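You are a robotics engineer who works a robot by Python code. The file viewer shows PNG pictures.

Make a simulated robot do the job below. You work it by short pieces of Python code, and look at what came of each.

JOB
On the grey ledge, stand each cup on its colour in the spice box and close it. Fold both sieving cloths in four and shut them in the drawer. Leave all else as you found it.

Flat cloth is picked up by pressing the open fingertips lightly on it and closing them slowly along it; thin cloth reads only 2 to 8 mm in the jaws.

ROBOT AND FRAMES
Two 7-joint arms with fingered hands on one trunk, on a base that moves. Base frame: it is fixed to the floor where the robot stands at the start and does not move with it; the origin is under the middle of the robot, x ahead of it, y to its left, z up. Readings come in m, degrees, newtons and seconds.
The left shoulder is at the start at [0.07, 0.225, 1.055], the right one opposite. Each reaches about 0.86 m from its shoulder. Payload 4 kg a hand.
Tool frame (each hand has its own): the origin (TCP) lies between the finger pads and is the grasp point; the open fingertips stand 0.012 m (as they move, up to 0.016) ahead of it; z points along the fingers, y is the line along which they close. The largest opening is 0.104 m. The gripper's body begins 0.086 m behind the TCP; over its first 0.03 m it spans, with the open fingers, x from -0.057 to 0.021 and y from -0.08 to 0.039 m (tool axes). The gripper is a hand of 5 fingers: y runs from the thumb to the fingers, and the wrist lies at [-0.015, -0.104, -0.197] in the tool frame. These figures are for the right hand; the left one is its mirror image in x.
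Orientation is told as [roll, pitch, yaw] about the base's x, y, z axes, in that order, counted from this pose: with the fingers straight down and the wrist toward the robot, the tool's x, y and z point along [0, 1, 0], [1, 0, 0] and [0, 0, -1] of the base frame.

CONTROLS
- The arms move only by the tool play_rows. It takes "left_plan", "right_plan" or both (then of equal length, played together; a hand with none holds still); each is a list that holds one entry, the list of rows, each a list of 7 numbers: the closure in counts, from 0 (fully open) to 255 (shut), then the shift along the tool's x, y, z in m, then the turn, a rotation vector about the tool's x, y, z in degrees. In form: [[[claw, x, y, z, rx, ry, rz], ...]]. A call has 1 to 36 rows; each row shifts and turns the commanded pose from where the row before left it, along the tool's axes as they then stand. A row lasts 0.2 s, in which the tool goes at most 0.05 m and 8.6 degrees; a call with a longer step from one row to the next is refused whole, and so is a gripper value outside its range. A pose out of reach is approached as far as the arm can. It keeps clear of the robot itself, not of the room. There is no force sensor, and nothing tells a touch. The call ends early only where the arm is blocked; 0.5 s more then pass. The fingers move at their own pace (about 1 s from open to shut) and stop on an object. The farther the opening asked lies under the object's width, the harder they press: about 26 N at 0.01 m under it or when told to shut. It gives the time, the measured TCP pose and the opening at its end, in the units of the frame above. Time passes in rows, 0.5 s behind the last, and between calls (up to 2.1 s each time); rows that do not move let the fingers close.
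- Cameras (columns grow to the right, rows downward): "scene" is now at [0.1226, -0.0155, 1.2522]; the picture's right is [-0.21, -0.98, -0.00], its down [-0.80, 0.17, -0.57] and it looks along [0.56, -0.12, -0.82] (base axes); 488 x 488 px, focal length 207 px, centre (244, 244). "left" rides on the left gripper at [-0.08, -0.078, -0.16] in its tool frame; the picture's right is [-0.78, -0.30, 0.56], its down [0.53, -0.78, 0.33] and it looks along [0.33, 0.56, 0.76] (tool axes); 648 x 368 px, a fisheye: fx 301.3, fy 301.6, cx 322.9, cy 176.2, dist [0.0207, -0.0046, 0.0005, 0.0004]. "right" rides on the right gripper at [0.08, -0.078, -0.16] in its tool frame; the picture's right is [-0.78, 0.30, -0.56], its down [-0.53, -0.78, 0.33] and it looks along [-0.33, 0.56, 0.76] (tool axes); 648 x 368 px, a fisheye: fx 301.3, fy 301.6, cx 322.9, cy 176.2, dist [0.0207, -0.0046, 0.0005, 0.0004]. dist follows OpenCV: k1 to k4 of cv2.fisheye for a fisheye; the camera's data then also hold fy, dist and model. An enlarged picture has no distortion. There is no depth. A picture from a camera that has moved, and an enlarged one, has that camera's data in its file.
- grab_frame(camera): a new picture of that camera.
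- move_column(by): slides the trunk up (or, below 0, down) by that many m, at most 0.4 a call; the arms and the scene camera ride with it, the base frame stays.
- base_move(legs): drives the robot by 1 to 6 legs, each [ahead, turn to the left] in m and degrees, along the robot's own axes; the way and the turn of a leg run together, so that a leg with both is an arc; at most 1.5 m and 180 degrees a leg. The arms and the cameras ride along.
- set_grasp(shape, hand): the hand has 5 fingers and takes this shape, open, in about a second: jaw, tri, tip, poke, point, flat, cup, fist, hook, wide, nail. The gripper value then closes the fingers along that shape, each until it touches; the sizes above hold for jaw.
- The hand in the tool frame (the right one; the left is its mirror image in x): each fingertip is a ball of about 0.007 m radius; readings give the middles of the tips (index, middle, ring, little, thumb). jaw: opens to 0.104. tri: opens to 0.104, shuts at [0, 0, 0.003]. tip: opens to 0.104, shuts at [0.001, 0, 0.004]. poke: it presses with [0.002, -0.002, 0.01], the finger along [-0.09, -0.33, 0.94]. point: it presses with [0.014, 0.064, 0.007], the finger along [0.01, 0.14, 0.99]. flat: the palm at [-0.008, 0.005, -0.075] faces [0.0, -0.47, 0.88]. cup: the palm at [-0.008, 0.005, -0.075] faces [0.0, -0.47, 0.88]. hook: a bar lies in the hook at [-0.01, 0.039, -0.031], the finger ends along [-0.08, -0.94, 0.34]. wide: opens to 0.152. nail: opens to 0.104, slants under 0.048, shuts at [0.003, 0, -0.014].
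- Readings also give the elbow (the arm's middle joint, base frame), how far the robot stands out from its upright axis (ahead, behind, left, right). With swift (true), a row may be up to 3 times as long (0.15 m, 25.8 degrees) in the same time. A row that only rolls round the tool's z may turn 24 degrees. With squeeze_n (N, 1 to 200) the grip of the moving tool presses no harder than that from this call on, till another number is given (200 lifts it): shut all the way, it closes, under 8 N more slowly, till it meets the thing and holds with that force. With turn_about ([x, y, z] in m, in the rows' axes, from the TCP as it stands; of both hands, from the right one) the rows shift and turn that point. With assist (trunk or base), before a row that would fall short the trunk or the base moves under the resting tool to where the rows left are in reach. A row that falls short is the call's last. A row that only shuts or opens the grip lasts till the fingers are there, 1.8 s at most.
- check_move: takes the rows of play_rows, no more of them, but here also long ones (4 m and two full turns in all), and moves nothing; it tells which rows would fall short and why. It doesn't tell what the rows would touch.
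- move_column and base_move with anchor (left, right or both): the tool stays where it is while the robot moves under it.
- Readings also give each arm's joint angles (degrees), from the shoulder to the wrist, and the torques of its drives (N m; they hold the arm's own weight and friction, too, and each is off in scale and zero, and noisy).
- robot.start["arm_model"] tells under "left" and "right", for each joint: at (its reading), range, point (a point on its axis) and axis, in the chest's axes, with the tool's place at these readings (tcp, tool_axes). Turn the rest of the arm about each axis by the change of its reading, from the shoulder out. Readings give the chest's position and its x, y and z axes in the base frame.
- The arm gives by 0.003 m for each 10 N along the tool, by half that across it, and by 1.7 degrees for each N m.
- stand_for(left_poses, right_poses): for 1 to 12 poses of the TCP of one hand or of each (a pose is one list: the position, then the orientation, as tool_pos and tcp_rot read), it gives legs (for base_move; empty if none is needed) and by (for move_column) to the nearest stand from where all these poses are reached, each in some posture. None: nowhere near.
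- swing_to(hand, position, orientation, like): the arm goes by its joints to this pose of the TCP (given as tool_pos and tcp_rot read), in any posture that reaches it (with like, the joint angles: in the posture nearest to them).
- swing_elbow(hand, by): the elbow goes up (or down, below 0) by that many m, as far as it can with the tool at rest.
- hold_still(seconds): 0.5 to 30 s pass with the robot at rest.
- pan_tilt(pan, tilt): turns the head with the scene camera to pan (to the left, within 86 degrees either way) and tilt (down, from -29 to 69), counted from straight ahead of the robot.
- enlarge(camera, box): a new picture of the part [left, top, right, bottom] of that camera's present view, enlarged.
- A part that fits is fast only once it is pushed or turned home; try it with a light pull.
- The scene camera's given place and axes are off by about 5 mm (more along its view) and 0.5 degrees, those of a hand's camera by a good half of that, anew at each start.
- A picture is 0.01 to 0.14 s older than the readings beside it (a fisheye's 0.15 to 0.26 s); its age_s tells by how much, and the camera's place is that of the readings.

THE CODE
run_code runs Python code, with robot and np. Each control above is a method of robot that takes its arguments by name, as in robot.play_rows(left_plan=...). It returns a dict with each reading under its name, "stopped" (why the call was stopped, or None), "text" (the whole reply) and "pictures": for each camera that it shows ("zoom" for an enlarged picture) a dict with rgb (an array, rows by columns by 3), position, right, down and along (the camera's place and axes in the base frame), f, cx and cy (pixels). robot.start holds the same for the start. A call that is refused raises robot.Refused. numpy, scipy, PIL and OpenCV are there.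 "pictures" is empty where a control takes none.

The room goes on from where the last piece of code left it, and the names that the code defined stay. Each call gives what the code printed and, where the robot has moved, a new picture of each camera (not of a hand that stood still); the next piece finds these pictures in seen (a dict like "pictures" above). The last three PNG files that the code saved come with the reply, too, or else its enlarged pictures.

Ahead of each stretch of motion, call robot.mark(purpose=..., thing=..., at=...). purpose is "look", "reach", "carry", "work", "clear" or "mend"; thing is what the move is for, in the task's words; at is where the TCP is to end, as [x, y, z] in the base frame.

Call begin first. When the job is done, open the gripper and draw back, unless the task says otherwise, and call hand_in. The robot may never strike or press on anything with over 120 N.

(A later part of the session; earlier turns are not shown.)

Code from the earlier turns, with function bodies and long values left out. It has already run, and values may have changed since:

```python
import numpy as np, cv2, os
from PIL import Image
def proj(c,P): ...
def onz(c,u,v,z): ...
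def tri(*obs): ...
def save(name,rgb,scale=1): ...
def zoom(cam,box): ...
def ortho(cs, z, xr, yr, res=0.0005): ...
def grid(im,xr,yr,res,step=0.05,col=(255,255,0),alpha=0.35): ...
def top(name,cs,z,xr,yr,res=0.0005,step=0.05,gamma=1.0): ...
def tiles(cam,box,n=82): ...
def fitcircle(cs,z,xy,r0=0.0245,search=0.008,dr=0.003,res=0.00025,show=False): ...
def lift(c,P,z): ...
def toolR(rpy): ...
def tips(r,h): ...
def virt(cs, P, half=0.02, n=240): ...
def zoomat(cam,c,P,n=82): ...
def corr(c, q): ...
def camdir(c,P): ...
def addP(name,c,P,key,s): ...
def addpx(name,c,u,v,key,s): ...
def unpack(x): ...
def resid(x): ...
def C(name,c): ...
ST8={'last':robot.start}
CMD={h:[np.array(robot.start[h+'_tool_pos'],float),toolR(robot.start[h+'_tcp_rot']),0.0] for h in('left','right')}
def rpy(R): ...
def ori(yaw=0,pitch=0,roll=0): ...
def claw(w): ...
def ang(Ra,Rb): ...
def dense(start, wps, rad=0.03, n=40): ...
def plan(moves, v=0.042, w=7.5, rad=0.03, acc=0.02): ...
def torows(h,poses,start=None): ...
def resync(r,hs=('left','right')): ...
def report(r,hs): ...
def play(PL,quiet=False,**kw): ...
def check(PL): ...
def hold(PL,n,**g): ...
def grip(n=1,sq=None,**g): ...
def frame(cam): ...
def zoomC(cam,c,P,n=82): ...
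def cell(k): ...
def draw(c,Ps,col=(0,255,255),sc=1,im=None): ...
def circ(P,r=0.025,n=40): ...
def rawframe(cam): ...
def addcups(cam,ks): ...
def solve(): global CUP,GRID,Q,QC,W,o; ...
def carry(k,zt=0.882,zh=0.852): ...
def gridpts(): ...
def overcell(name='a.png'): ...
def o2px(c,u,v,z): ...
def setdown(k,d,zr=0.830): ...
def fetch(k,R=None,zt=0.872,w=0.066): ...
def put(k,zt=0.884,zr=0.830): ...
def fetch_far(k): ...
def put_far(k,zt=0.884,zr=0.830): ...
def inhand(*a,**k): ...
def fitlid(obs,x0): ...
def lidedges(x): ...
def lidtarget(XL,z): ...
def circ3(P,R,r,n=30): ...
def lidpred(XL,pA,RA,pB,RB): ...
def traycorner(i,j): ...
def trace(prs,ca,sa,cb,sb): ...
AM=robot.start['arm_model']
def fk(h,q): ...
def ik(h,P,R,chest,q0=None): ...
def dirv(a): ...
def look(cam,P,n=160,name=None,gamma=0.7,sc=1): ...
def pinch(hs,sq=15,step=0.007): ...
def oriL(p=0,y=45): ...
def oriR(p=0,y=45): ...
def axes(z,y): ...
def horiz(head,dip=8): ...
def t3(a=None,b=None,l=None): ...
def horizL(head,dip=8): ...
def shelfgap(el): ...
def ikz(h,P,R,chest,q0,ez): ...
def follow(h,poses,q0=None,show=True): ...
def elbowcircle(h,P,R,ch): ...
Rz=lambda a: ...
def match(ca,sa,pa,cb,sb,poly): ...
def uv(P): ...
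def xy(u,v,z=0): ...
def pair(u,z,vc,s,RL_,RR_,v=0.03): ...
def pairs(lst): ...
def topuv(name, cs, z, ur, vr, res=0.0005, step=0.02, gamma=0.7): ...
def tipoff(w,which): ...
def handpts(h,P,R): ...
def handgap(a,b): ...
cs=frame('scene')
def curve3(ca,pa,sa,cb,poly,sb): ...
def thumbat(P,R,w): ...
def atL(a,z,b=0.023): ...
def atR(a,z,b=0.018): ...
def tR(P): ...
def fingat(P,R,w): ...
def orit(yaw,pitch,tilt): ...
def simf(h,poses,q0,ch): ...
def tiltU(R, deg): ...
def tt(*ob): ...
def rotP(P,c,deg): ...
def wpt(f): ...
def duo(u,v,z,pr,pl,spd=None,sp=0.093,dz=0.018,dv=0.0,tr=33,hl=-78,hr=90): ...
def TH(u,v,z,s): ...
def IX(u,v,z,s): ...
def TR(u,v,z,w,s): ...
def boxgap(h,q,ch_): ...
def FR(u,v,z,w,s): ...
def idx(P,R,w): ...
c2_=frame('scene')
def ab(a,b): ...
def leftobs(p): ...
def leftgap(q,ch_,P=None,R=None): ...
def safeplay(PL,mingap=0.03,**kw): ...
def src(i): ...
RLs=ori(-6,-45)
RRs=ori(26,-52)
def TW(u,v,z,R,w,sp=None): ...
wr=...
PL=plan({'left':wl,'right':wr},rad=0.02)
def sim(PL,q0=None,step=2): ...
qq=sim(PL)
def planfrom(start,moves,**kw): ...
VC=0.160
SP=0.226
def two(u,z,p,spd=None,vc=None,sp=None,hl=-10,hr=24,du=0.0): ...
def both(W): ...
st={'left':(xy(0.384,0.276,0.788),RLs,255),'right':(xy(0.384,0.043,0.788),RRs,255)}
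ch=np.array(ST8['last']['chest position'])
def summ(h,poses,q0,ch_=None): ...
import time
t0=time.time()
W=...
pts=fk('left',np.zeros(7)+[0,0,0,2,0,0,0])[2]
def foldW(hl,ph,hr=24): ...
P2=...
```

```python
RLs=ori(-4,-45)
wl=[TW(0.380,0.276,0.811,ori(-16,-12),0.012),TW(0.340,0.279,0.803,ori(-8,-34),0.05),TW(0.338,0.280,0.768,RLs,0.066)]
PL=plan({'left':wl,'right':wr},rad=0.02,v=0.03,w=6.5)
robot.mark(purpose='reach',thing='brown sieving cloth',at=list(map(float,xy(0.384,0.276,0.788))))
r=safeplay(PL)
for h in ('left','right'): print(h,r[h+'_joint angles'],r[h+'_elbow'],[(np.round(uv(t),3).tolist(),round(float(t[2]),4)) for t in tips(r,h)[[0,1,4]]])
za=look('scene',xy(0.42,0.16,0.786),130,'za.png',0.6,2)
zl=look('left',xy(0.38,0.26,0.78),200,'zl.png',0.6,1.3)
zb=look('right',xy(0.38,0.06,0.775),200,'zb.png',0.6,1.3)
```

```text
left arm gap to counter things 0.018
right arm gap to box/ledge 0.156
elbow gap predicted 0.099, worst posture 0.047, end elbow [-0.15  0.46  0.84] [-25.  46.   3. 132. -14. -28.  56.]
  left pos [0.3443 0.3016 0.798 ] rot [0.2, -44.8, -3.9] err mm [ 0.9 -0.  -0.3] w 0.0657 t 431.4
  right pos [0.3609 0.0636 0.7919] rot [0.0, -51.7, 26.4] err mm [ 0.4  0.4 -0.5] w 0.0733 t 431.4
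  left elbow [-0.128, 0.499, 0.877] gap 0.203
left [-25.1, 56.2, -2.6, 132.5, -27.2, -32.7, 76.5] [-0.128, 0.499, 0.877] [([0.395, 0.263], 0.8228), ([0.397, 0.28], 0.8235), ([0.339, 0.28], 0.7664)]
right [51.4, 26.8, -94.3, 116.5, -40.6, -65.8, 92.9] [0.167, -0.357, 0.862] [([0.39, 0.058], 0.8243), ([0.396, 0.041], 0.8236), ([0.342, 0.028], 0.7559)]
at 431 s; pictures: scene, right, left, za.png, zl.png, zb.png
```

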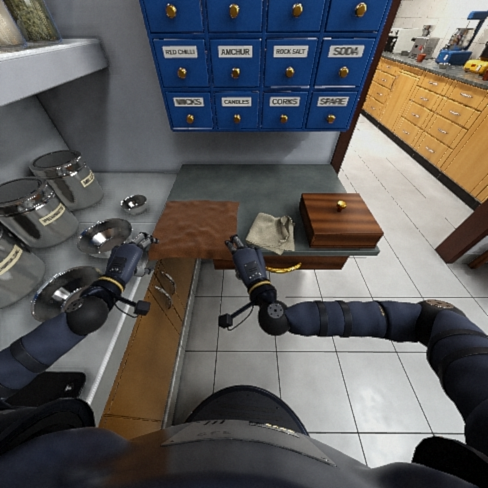

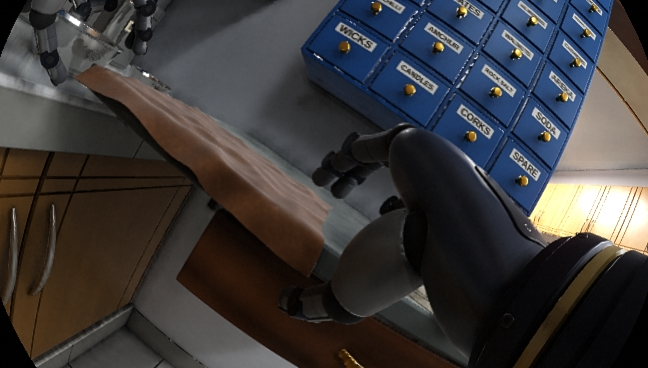

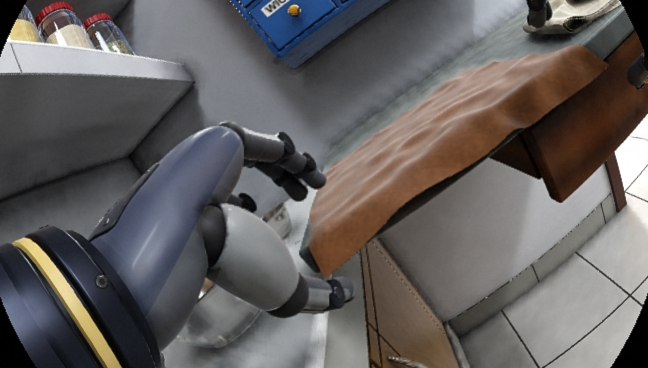

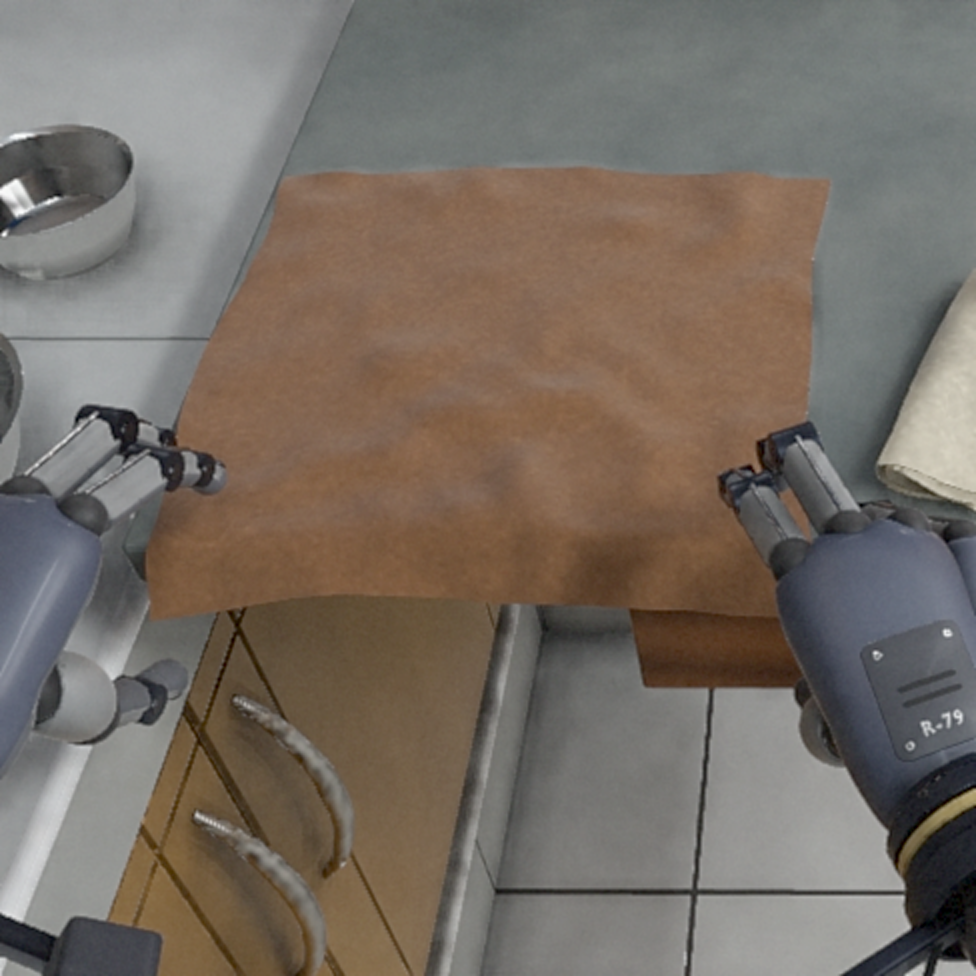

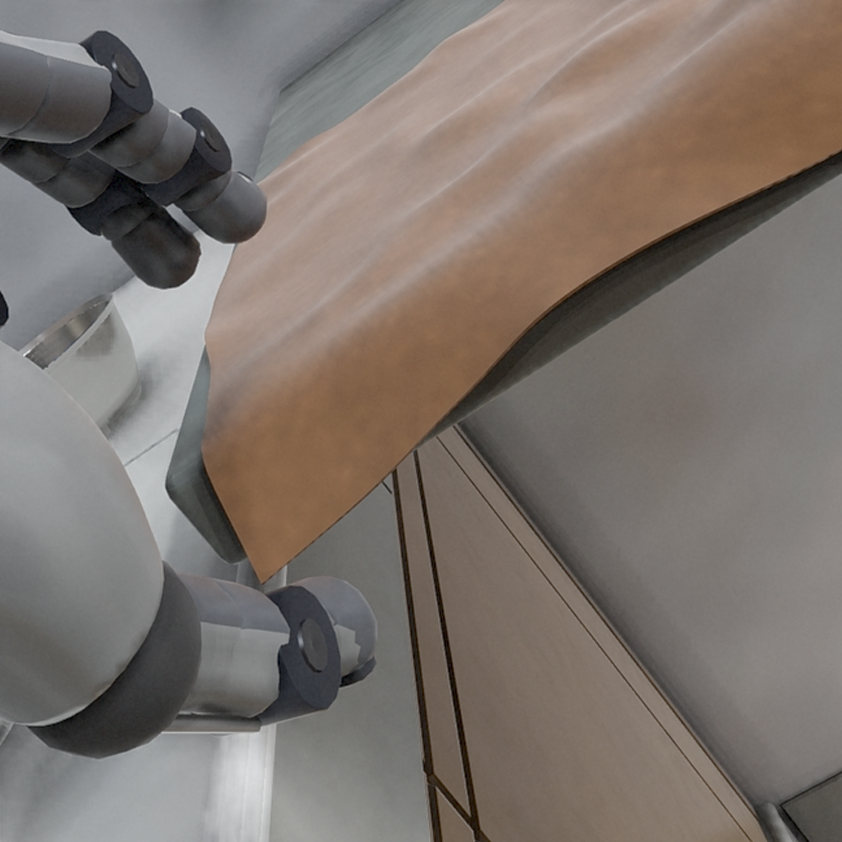

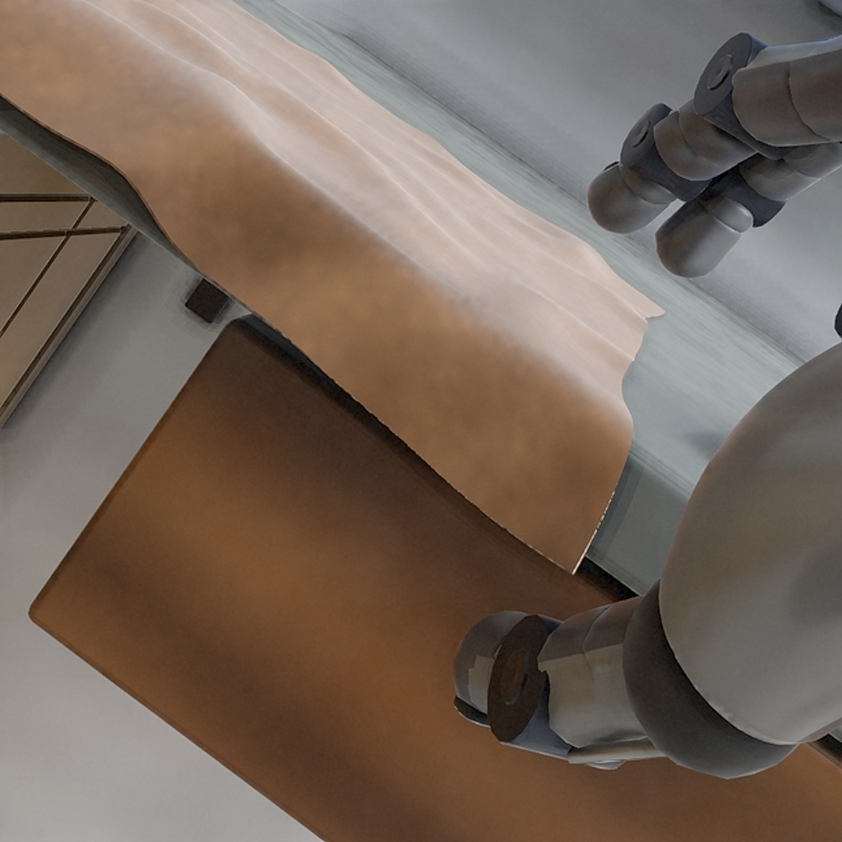

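```python
print('NL');NL=tt((za,(154,620),2),(zl,(262,584),1.3))
L_=C('left',seen['left']);R_=C('right',seen['right'])
print('NR');NR=tt((zb,(574,574),1.3),(L_,(608,66),1))
print('hem left');curve3(za,[(200,613),(240,606),(300,597)],2,zl,[(262,584),(340,518),(415,450),(480,383),(540,315),(620,260),(740,198)],1.3)
print('hem right');curve3(za,[(775,616),(720,613),(650,610)],2,zb,[(574,574),(470,505),(380,418),(270,325),(190,265),(130,185)],1.3)
```

```text
NL
[0.37   0.2956] 0.7641 [0.0009, 0.0009]
NR
[0.3707 0.0246] 0.7641 [0.0006, 0.0006]
hem left
(200, 613) [0.3719 0.2758] 0.7663 0.0
(240, 606) [0.3744 0.2597] 0.768 0.0
(300, 597) [0.3739 0.2334] 0.7747 0.0
hem right
(775, 616) [0.3755 0.043 ] 0.7622 0.0
(720, 613) [0.3748 0.0653] 0.7647 0.0
(650, 610) [0.3743 0.0934] 0.7671 0.0001
at 431 s; pictures: none, as the robot has not moved
```

```python
RLs=ori(1,-50);RRs=ori(26,-58)
wl=[TW(0.360,0.278,0.745,RLs,0.07,0.016),TW(0.384,0.277,0.741,RLs,0.07,0.010),TW(0.3835,0.277,0.756,RLs,0.054,0.007),TW(0.379,0.277,0.771,RLs,0.032,0.006)]
wr=[TW(0.360,0.033,0.741,RRs,0.07,0.016),TW(0.384,0.042,0.739,RRs,0.07,0.010),TW(0.3835,0.042,0.756,RRs,0.052,0.007),TW(0.379,0.042,0.771,RRs,0.03,0.006)]
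PL=plan({'left':wl,'right':wr},rad=0.006,w=14,v=0.03);print(len(PL['left']))
for h in PL:
    print([(round(float(uv(P+R@tipoff(0.104*(1-c/255),'thumb'))[0]),3),round(float((P+R@tipoff(0.104*(1-c/255),'thumb'))[2]),3),round(float((P+R@tipoff(0.104*(1-c/255),'f'))[2]),3)) for P,R,c in PL[h]])
    print(summ(h,PL[h],r[h+'_joint angles'])[0])
r=safeplay(PL,squeeze_n=7)
for h in ('left','right'): print(h,r[h+'_joint angles'],r[h+'_elbow'],[(np.round(uv(t),3).tolist(),round(float(t[2]),4)) for t in tips(r,h)[[0,1,4]]])
za=look('scene',xy(0.42,0.16,0.786),130,'za.png',0.6,1.5)
zl=look('left',xy(0.38,0.27,0.785),170,'zl.png',0.6,1.3)
zb=look('right',xy(0.38,0.05,0.785),170,'zb.png',0.6,1.3)
```

```text
8
[(0.349, 0.757, 0.816), (0.361, 0.746, 0.809), (0.37, 0.743, 0.807), (0.379, 0.742, 0.805), (0.384, 0.749, 0.806), (0.383, 0.758, 0.807), (0.381, 0.765, 0.806), (0.379, 0.771, 0.805)]
{'lim': 14, 'j6': (-32, -30), 'ez': (np.float64(0.81), np.float64(0.85)), 'err': 0, 'qend': [-18, 45, -7, 127, -36, -32, 75], 'shelf': np.float64(0.234), 'gap': np.float64(0.021)}
[(0.35, 0.749, 0.818), (0.361, 0.742, 0.812), (0.37, 0.74, 0.811), (0.379, 0.739, 0.81), (0.384, 0.748, 0.811), (0.383, 0.758, 0.811), (0.381, 0.765, 0.809), (0.379, 0.771, 0.808)]
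{'lim': 31, 'j6': (-65, -62), 'ez': (np.float64(0.85), np.float64(0.86)), 'err': 0, 'qend': [51, 25, -95, 109, -50, -64, 100], 'gap': np.float64(0.152)}
left arm gap to counter things 0.021
right arm gap to box/ledge 0.152
elbow gap predicted 0.234, worst posture 0.093, end elbow [-0.12  0.46  0.82] [-18.  45.  -7. 127. -36. -32.  75.]
STOPPED stopped in row 5 (left hand): the arm was blocked; the commanded pose is now the measured one
  left pos [0.3742 0.3051 0.7708] rot [1.2, -49.4, 0.1] err mm [  3.3   1.5 -19.6] w 0.0521 t 433.6
  right pos [0.3877 0.0746 0.7767] rot [0.6, -57.8, 25.6] err mm [  4.3   1.5 -14.4] w 0.0541 t 433.6
Traceback (most recent call last):
  File "code183", line 18, in safeplay
    return _safe1(PL,mingap,**kw)
  File "code169", line 8, in safeplay
    return _safe0(PL,mingap,**kw)
  File "code66", line 11, in safeplay
    r=play(PL,**kw)
  File "code10", line 69, in play
    print('STOPPED',r['stopped']);report(r,PL);resync(r,PL);raise RuntimeError('stopped: '+str(r['stopped']))
                                                            ^^^^^^^^^^^^^^^^^^^^^^^^^^^^^^^^^^^^^^^^^^^^^^^^^
RuntimeError: stopped: stopped in row 5 (left hand): the arm was blocked; the commanded pose is now the measured one
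at 434 s; pictures: scene, right, left
```

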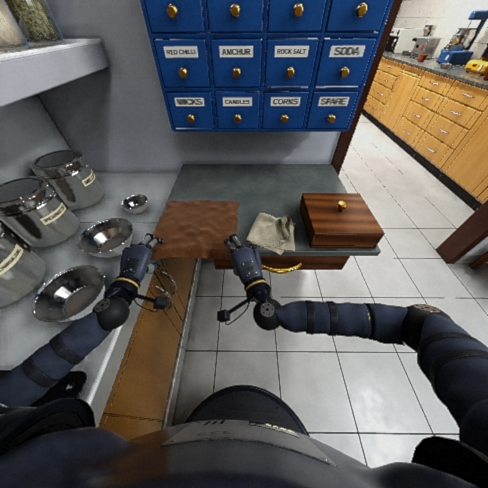

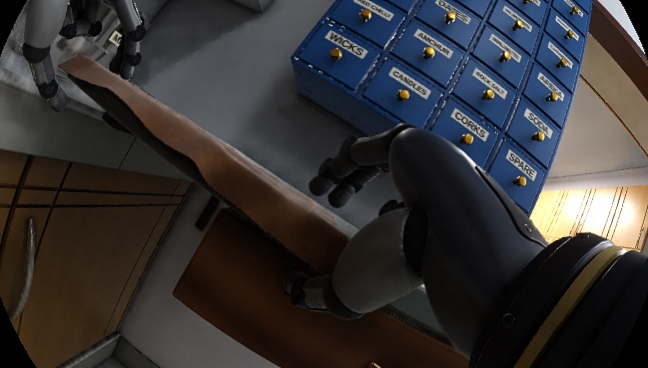

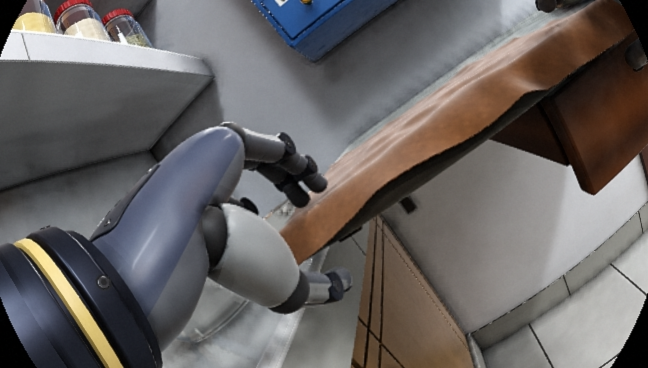

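```python
r=ST8['last'];print(r['text'])
for h in ('left','right'): print(h,[(np.round(uv(t),3).tolist(),round(float(t[2]),4)) for t in tips(r,h)])
print(np.round(fk('left',r['left_joint angles'])[2]+np.array(r['chest position']),3))
s=frame('scene')
za=C('scene',robot.enlarge(camera='scene',box=[0,200,220,420])['pictures']['zoom']);save('za.png',255*(za['rgb']/255.)**0.7,2)
zl=look('left',xy(0.38,0.27,0.775),200,'zl.png',0.6,1.3)
zb=look('right',xy(0.38,0.28,0.775),120,'zb.png',0.6,1.3)
```

```text
clock: 433.6
left_tool_pos: [0.3742, 0.3051, 0.7708]
left_tcp_rot: [1.2, -49.4, 0.1]
left_grip_width: 0.0521
left_shape: tri
left_fingertips: [[-0.0088, 0.0344, 0.0037], [0.0082, 0.0323, 0.0029], [0.0252, -0.0054, -0.0607], [0.037, -0.0071, -0.0674], [0.0007, -0.0323, 0.0032]]
left_joint angles: [-16.3, 48.2, -11.7, 123.8, -42.8, -32.9, 83.0]
left_joint torques: [4.07, 6.68, 5.73, 5.6, -0.57, 0.08, -0.09]
left_elbow: [-0.114, 0.468, 0.833]
right_tool_pos: [0.3877, 0.0746, 0.7767]
right_tcp_rot: [0.6, -57.8, 25.6]
right_grip_width: 0.0541
right_shape: tri
right_fingertips: [[0.0089, 0.0358, 0.0041], [-0.0092, 0.0349, 0.0038], [-0.025, -0.0053, -0.061], [-0.0362, -0.0076, -0.0661], [0.0001, -0.0323, 0.003]]
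right_joint angles: [48.9, 24.0, -93.9, 106.6, -51.8, -62.1, 101.6]
right_joint torques: [11.75, -1.38, 5.74, 3.7, -0.83, -0.2, 0.04]
right_elbow: [0.164, -0.34, 0.848]
left joints allow a turn about the tool's z of: [290.0, -100.0]
right joints allow a turn about the tool's z of: [90.0, -140.0]
trunk travel left (down, up): [-0.548, 0.392]
robot x, y, heading: [-0.1402, -0.0002, 0.2]
stands out: [0.56, 0.27, 0.55, 0.4]
chest position: [-0.1395, -0.0007, 1.0528]
chest axes: [[1.0, 0.0019, 0.0002], [-0.0019, 1.0, 0.0008], [-0.0002, -0.0008, 1.0]]
head pan, tilt: [4.1, 48.0]
stopped in row 5 (left hand): the arm was blocked; the commanded pose is now the measured one
left [([0.42, 0.267], 0.7944), ([0.419, 0.284], 0.7935), ([0.347, 0.305], 0.8065), ([0.341, 0.317], 0.8098), ([0.377, 0.28], 0.7442)]
right [([0.41, 0.063], 0.8049), ([0.416, 0.046], 0.8042), ([0.351, 0.003], 0.8046), ([0.35, -0.009], 0.8053), ([0.378, 0.041], 0.7478)]
[[-0.07   0.154  1.053]
 [-0.07   0.224  1.053]
 [-0.088  0.298  0.989]
 [-0.113  0.468  0.833]
 [-0.022  0.426  0.819]
 [ 0.157  0.315  0.82 ]
 [ 0.212  0.316  0.817]]
at 434 s; pictures: za.png, zl.png, zb.png
```

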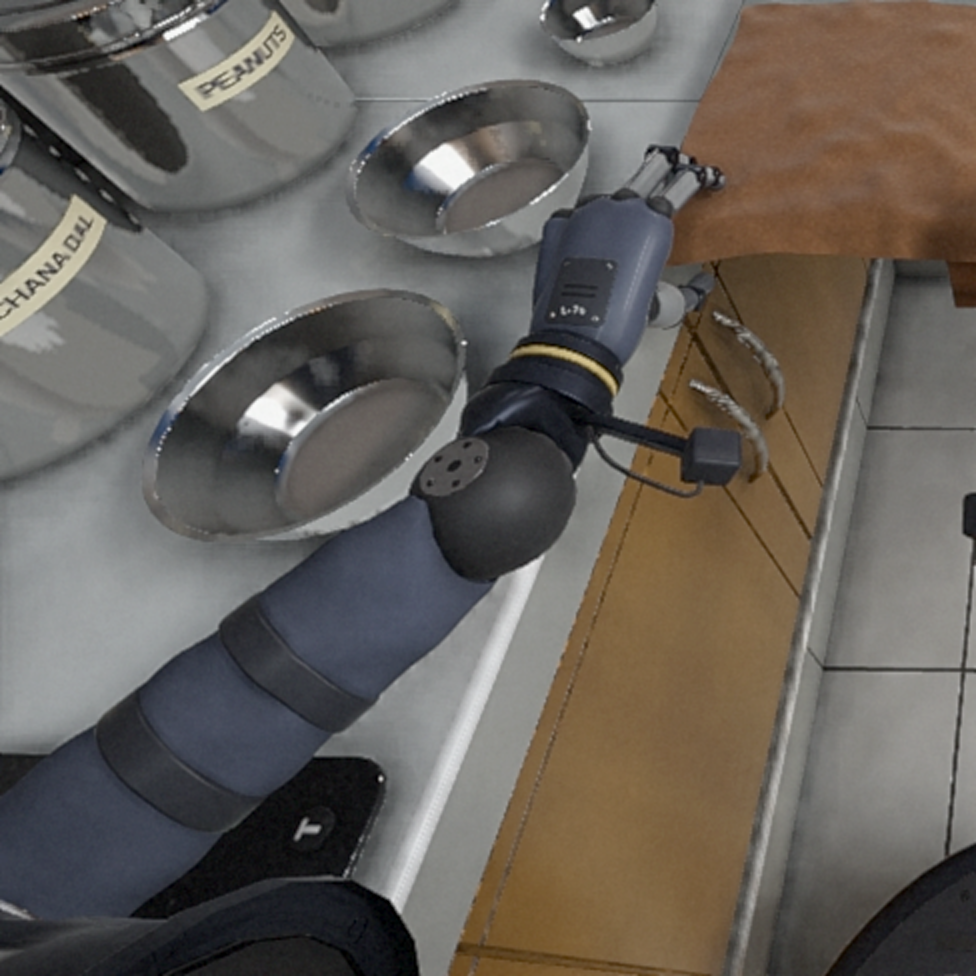

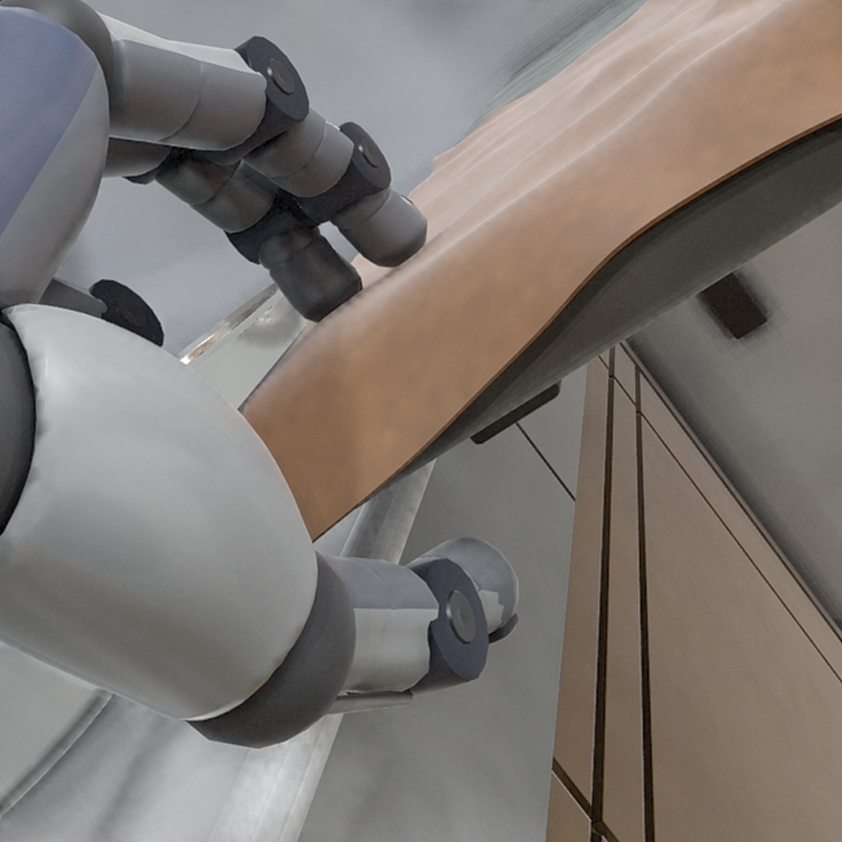

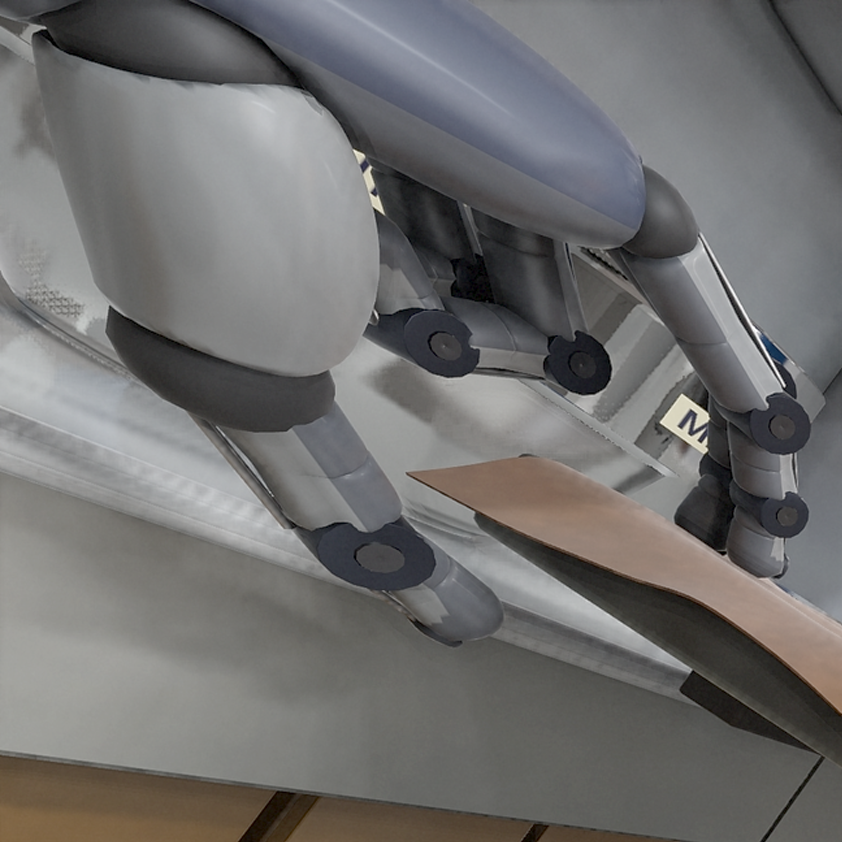

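```python
a0=np.array(Image.open('a.png').convert('RGB'));a1=cv2.resize(np.array(s['rgb']).astype(np.uint8),None,fx=2,fy=2,interpolation=cv2.INTER_CUBIC)
cr=lambda a:255*(a[440:860,0:300]/255.)**0.6
save('cmp.png',np.hstack([cr(a0),cr(a1)]),2)
for nm,c in (('cs',cs),('c2_',c2_),('s',s)): print(nm,c['position'],np.round(c['along'],3))
for zz in (0.73,0.745,0.76,0.775): print(zz,[np.round(onz(za,p[0]/2,p[1]/2,zz)[:2],3).tolist() for p in [(385,770),(345,875),(310,828),(20,755)]])
# counter front edge by two views
save('b.png',255*(np.array(c2_['rgb'])/255.)**0.6,2)
```

```text
cs [0.0266 0.0018 1.4142] [ 0.669  0.055 -0.742]
c2_ [0.1068 0.0018 1.2643] [ 0.669  0.055 -0.741]
s [-0.0135  0.0022  1.2649] [ 0.668  0.058 -0.742]
0.73 [[0.052, 0.36], [0.01, 0.354], [0.026, 0.382], [0.042, 0.549]]
0.745 [[0.05, 0.35], [0.009, 0.344], [0.024, 0.371], [0.041, 0.533]]
0.76 [[0.048, 0.34], [0.008, 0.334], [0.023, 0.361], [0.039, 0.518]]
0.775 [[0.046, 0.33], [0.008, 0.324], [0.022, 0.35], [0.038, 0.503]]
at 434 s; pictures: cmp.png, b.png
```

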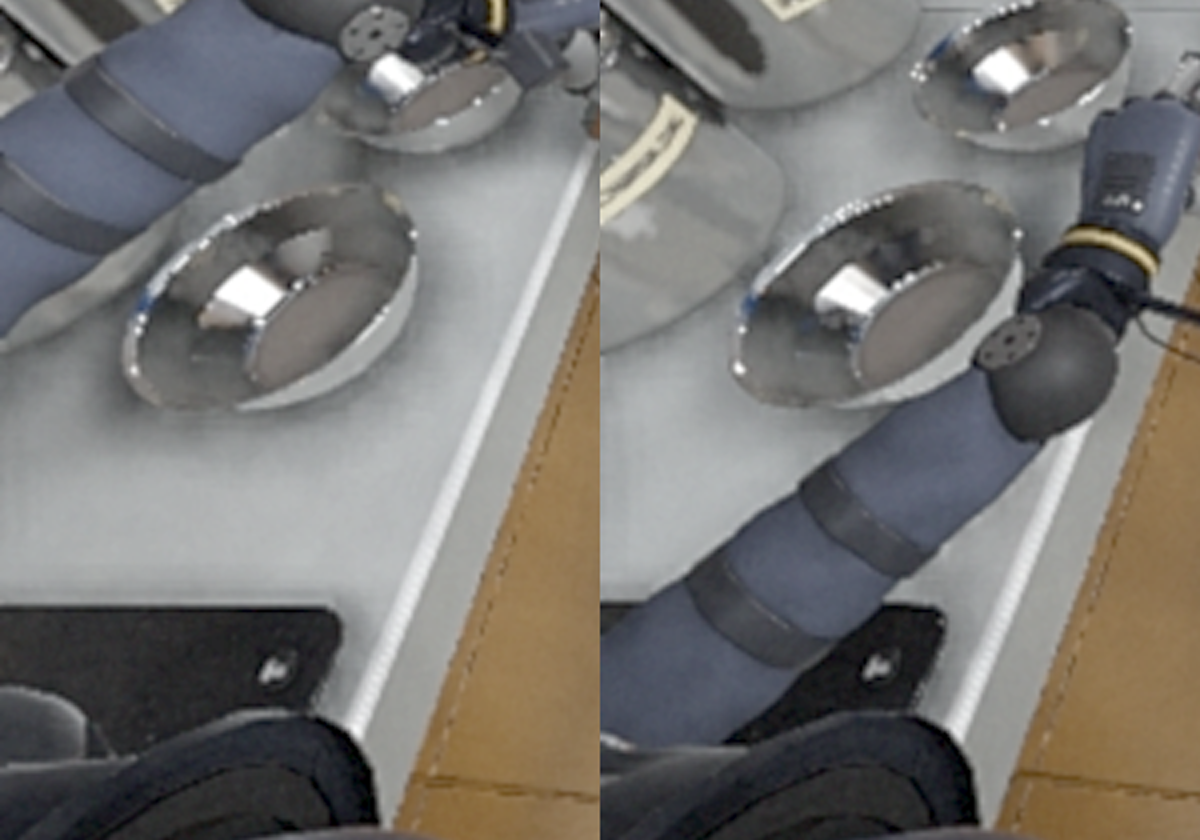

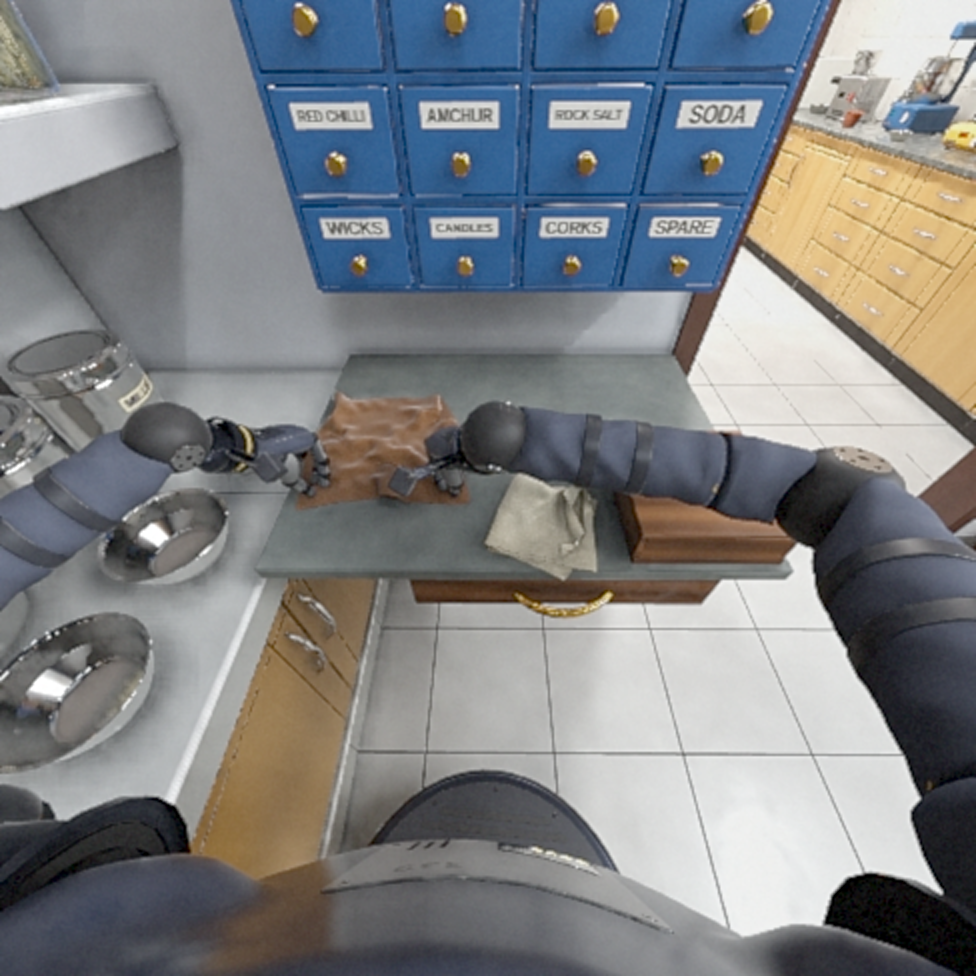

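```python
_leftobs0=leftobs
def leftobs(p):
    x,y,z=p;d=np.maximum(np.maximum(np.array([-0.25,0.34,0])-p,p-np.array([0.055,0.62,0.775])),0)
    return min(_leftobs0(p),np.linalg.norm(d))
CMD['left'][2]=claw(0.052);CMD['right'][2]=claw(0.053)
RLs=ori(1,-47);RRs=ori(26,-56)
wl=[TW(0.383,0.278,0.752,ori(1,-48),0.054,0.006),TW(0.3825,0.277,0.760,RLs,0.048,0.006),TW(0.379,0.277,0.772,RLs,0.032,0.006)]
wr=[TW(0.383,0.042,0.751,ori(26,-58),0.054,0.006),TW(0.3825,0.042,0.760,RRs,0.046,0.006),TW(0.379,0.042,0.772,RRs,0.03,0.006)]
PL=plan({'left':wl,'right':wr},rad=0.004,w=14,v=0.03);print(len(PL['left']))
d,Q,E=summ('left',PL['left'],r['left_joint angles']);print(d,np.round(E,3),leftgap(r['left_joint angles'],ch),[round(leftgap(q,ch),3) for q in Q])
assert E[:,2].min()>0.83
robot.mark(purpose='reach',thing='brown sieving cloth',at=list(map(float,xy(0.382,0.276,0.793))))
r=play(PL,squeeze_n=7)
for h in ('left','right'): print(h,r[h+'_joint angles'],r[h+'_elbow'],[(np.round(uv(t),3).tolist(),round(float(t[2]),4)) for t in tips(r,h)[[0,1,4]]])
za=look('scene',xy(0.42,0.16,0.786),130,'za.png',0.6,1.5)
zl=look('left',xy(0.38,0.27,0.785),170,'zl.png',0.6,1.3)
zb=look('right',xy(0.38,0.05,0.785),170,'zb.png',0.6,1.3)
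```

```text
5
{'lim': 16, 'j6': (-38, -34), 'ez': (np.float64(0.84), np.float64(0.86)), 'err': 0, 'qend': [-15, 54, -12, 128, -34, -38, 80], 'shelf': np.float64(0.224), 'gap': np.float64(0.004)} [[-0.107  0.474  0.837]
 [-0.1    0.478  0.842]
 [-0.095  0.485  0.849]
 [-0.098  0.487  0.853]
 [-0.101  0.489  0.856]] -9.664990432719373e-05 [np.float64(0.004), np.float64(0.009), np.float64(0.016), np.float64(0.02), np.float64(0.023)]
  left pos [0.3711 0.3047 0.7908] rot [-0.1, -47.2, 1.1] err mm [-0.8  1.1  0.1] w 0.0353 t 435.6
  right pos [0.3838 0.0741 0.7912] rot [0.0, -56.1, 26.1] err mm [-0.2  0.7 -0.6] w 0.034 t 435.6
left [-15.0, 53.3, -12.1, 127.9, -33.9, -37.8, 80.1] [-0.104, 0.487, 0.855] [([0.41, 0.267], 0.8052), ([0.411, 0.286], 0.8052), ([0.376, 0.278], 0.7702)]
right [50.0, 24.8, -92.8, 110.1, -47.1, -62.7, 97.2] [0.167, -0.344, 0.854] [([0.399, 0.061], 0.8086), ([0.407, 0.044], 0.8078), ([0.377, 0.043], 0.768)]
at 436 s; pictures: scene, right, left, za.png, zl.png, zb.png
```

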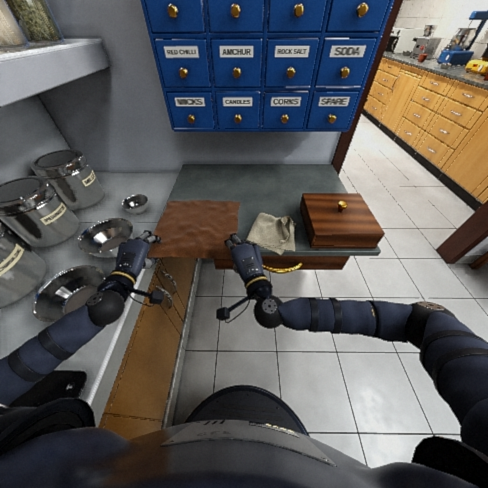

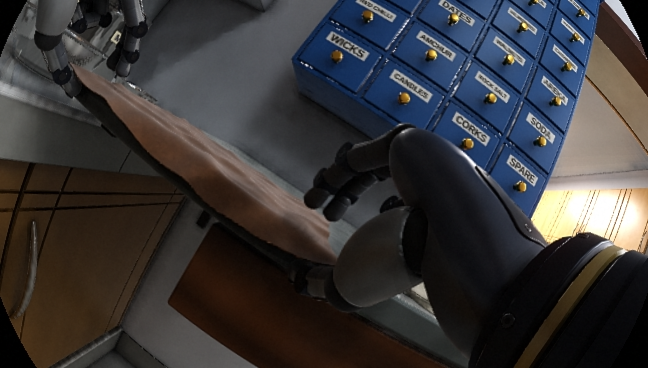

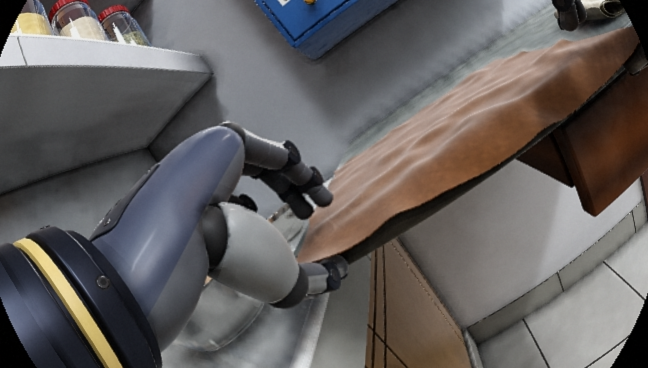

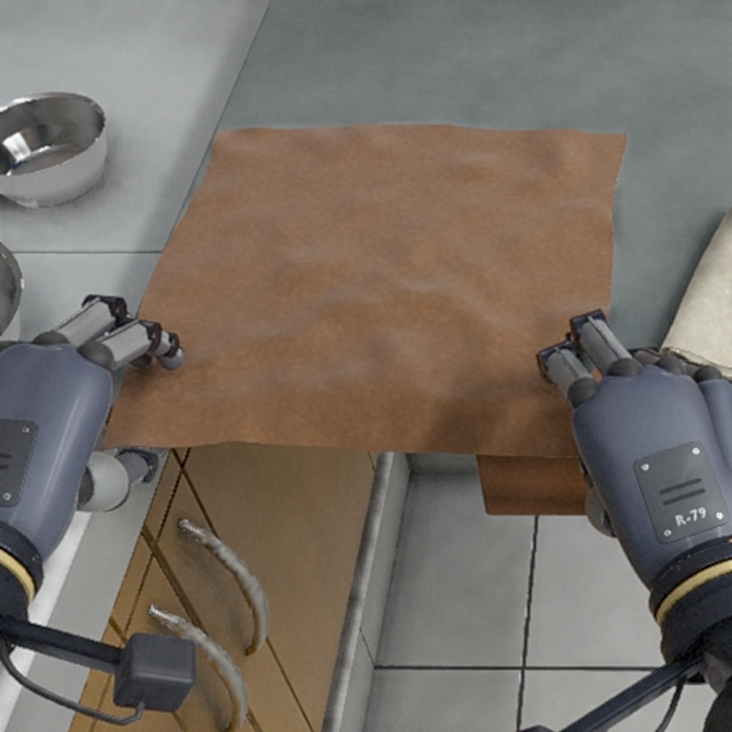

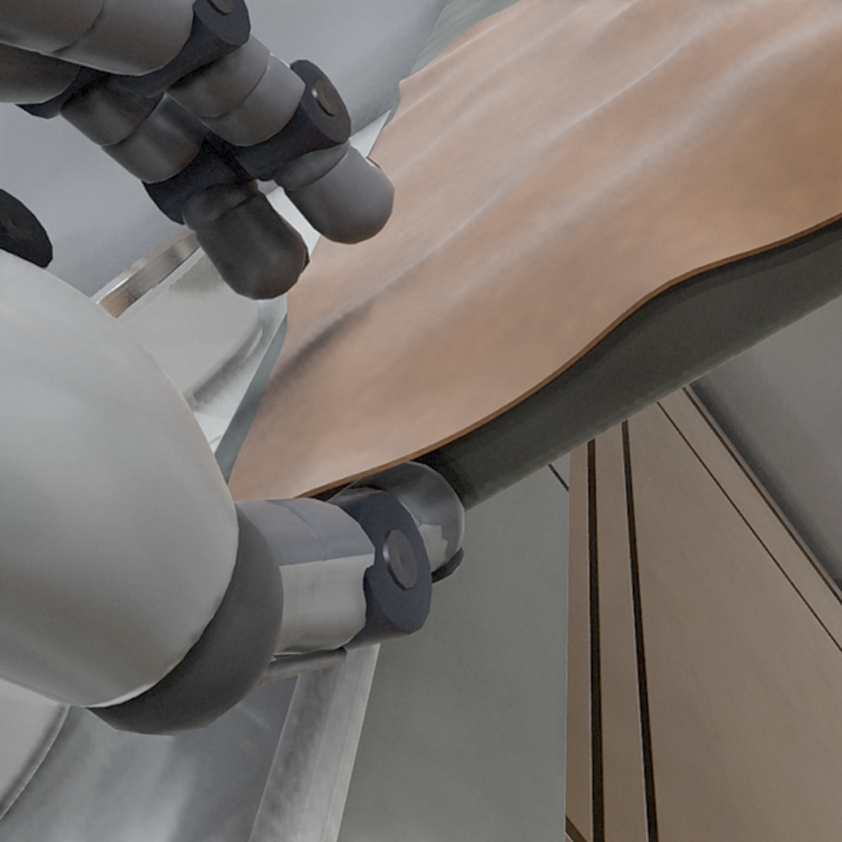

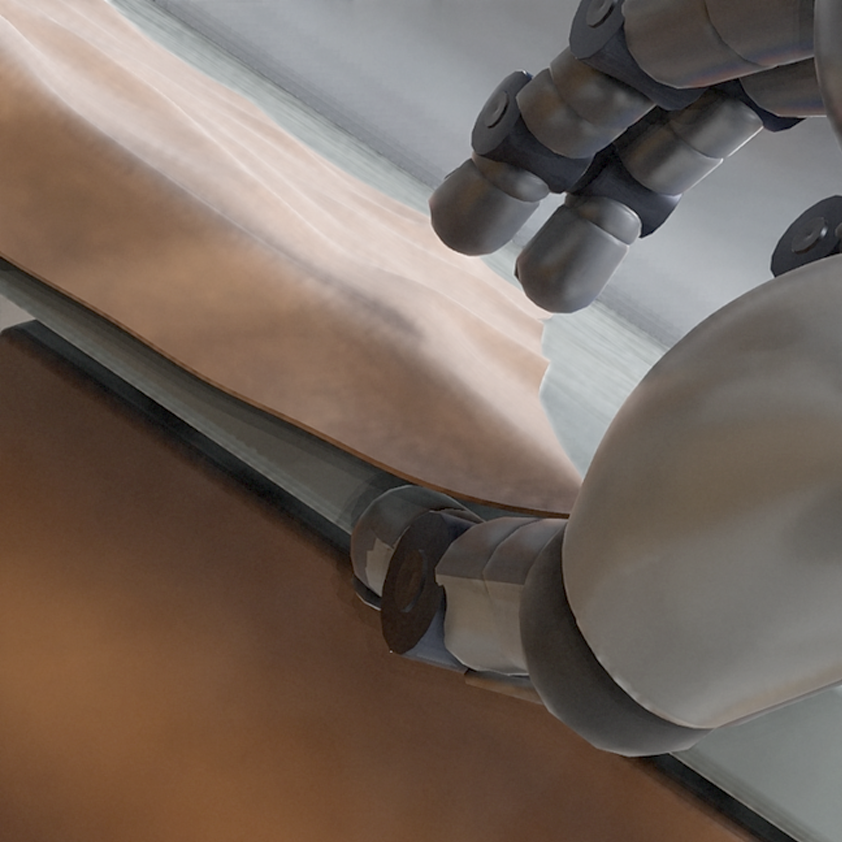

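```python
n=5
PL={'left':[TW(0.379,0.277,0.772+0.015*k/n,RLs,0.032*(1-k/n))[:3] for k in range(1,n+1)],'right':[TW(0.379+0.001*k/n,0.042,0.772+0.014*k/n,RRs,0.03*(1-k/n))[:3] for k in range(1,n+1)]}
for h in PL: PL[h]+=[PL[h][-1]]*2
r=play(PL,squeeze_n=7)
for h in ('left','right'): print(h,r[h+'_fingertips'],[(np.round(uv(t),3).tolist(),round(float(t[2]),4)) for t in tips(r,h)[[0,1,4]]])
za=look('scene',xy(0.42,0.16,0.786),130,'za.png',0.6,1.5)
zl=look('left',CMD['left'][0],150,'zl.png',0.6,1.2)
zb=look('right',CMD['right'][0],150,'zb.png',0.6,1.2)
```

```text
left pos [0.3607 0.3044 0.7946] rot [-0.1, -47.3, 1.1] err mm [-0.3  1.   0.6] w 0.0 t 438.4
  right pos [0.377  0.0709 0.7929] rot [0.0, -56.2, 26.2] err mm [-0.5  1.1 -0.5] w 0.0 t 438.4
left [[-0.0096, 0.0019, 0.0045], [0.008, 0.002, 0.005], [0.0244, -0.0069, -0.0606], [0.0355, -0.0073, -0.0658], [0.001, -0.0103, 0.0041]] [([0.386, 0.268], 0.793), ([0.387, 0.286], 0.7927), ([0.378, 0.279], 0.7842)]
right [[0.0107, -0.0001, 0.0029], [-0.007, 0.0029, 0.0045], [-0.024, -0.0068, -0.0606], [-0.0357, -0.008, -0.0661], [-0.0004, -0.0088, 0.0043]] [([0.379, 0.055], 0.7912), ([0.389, 0.039], 0.7928), ([0.38, 0.043], 0.7832)]
at 438 s; pictures: scene, right, left, za.png, zl.png, zb.png
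```

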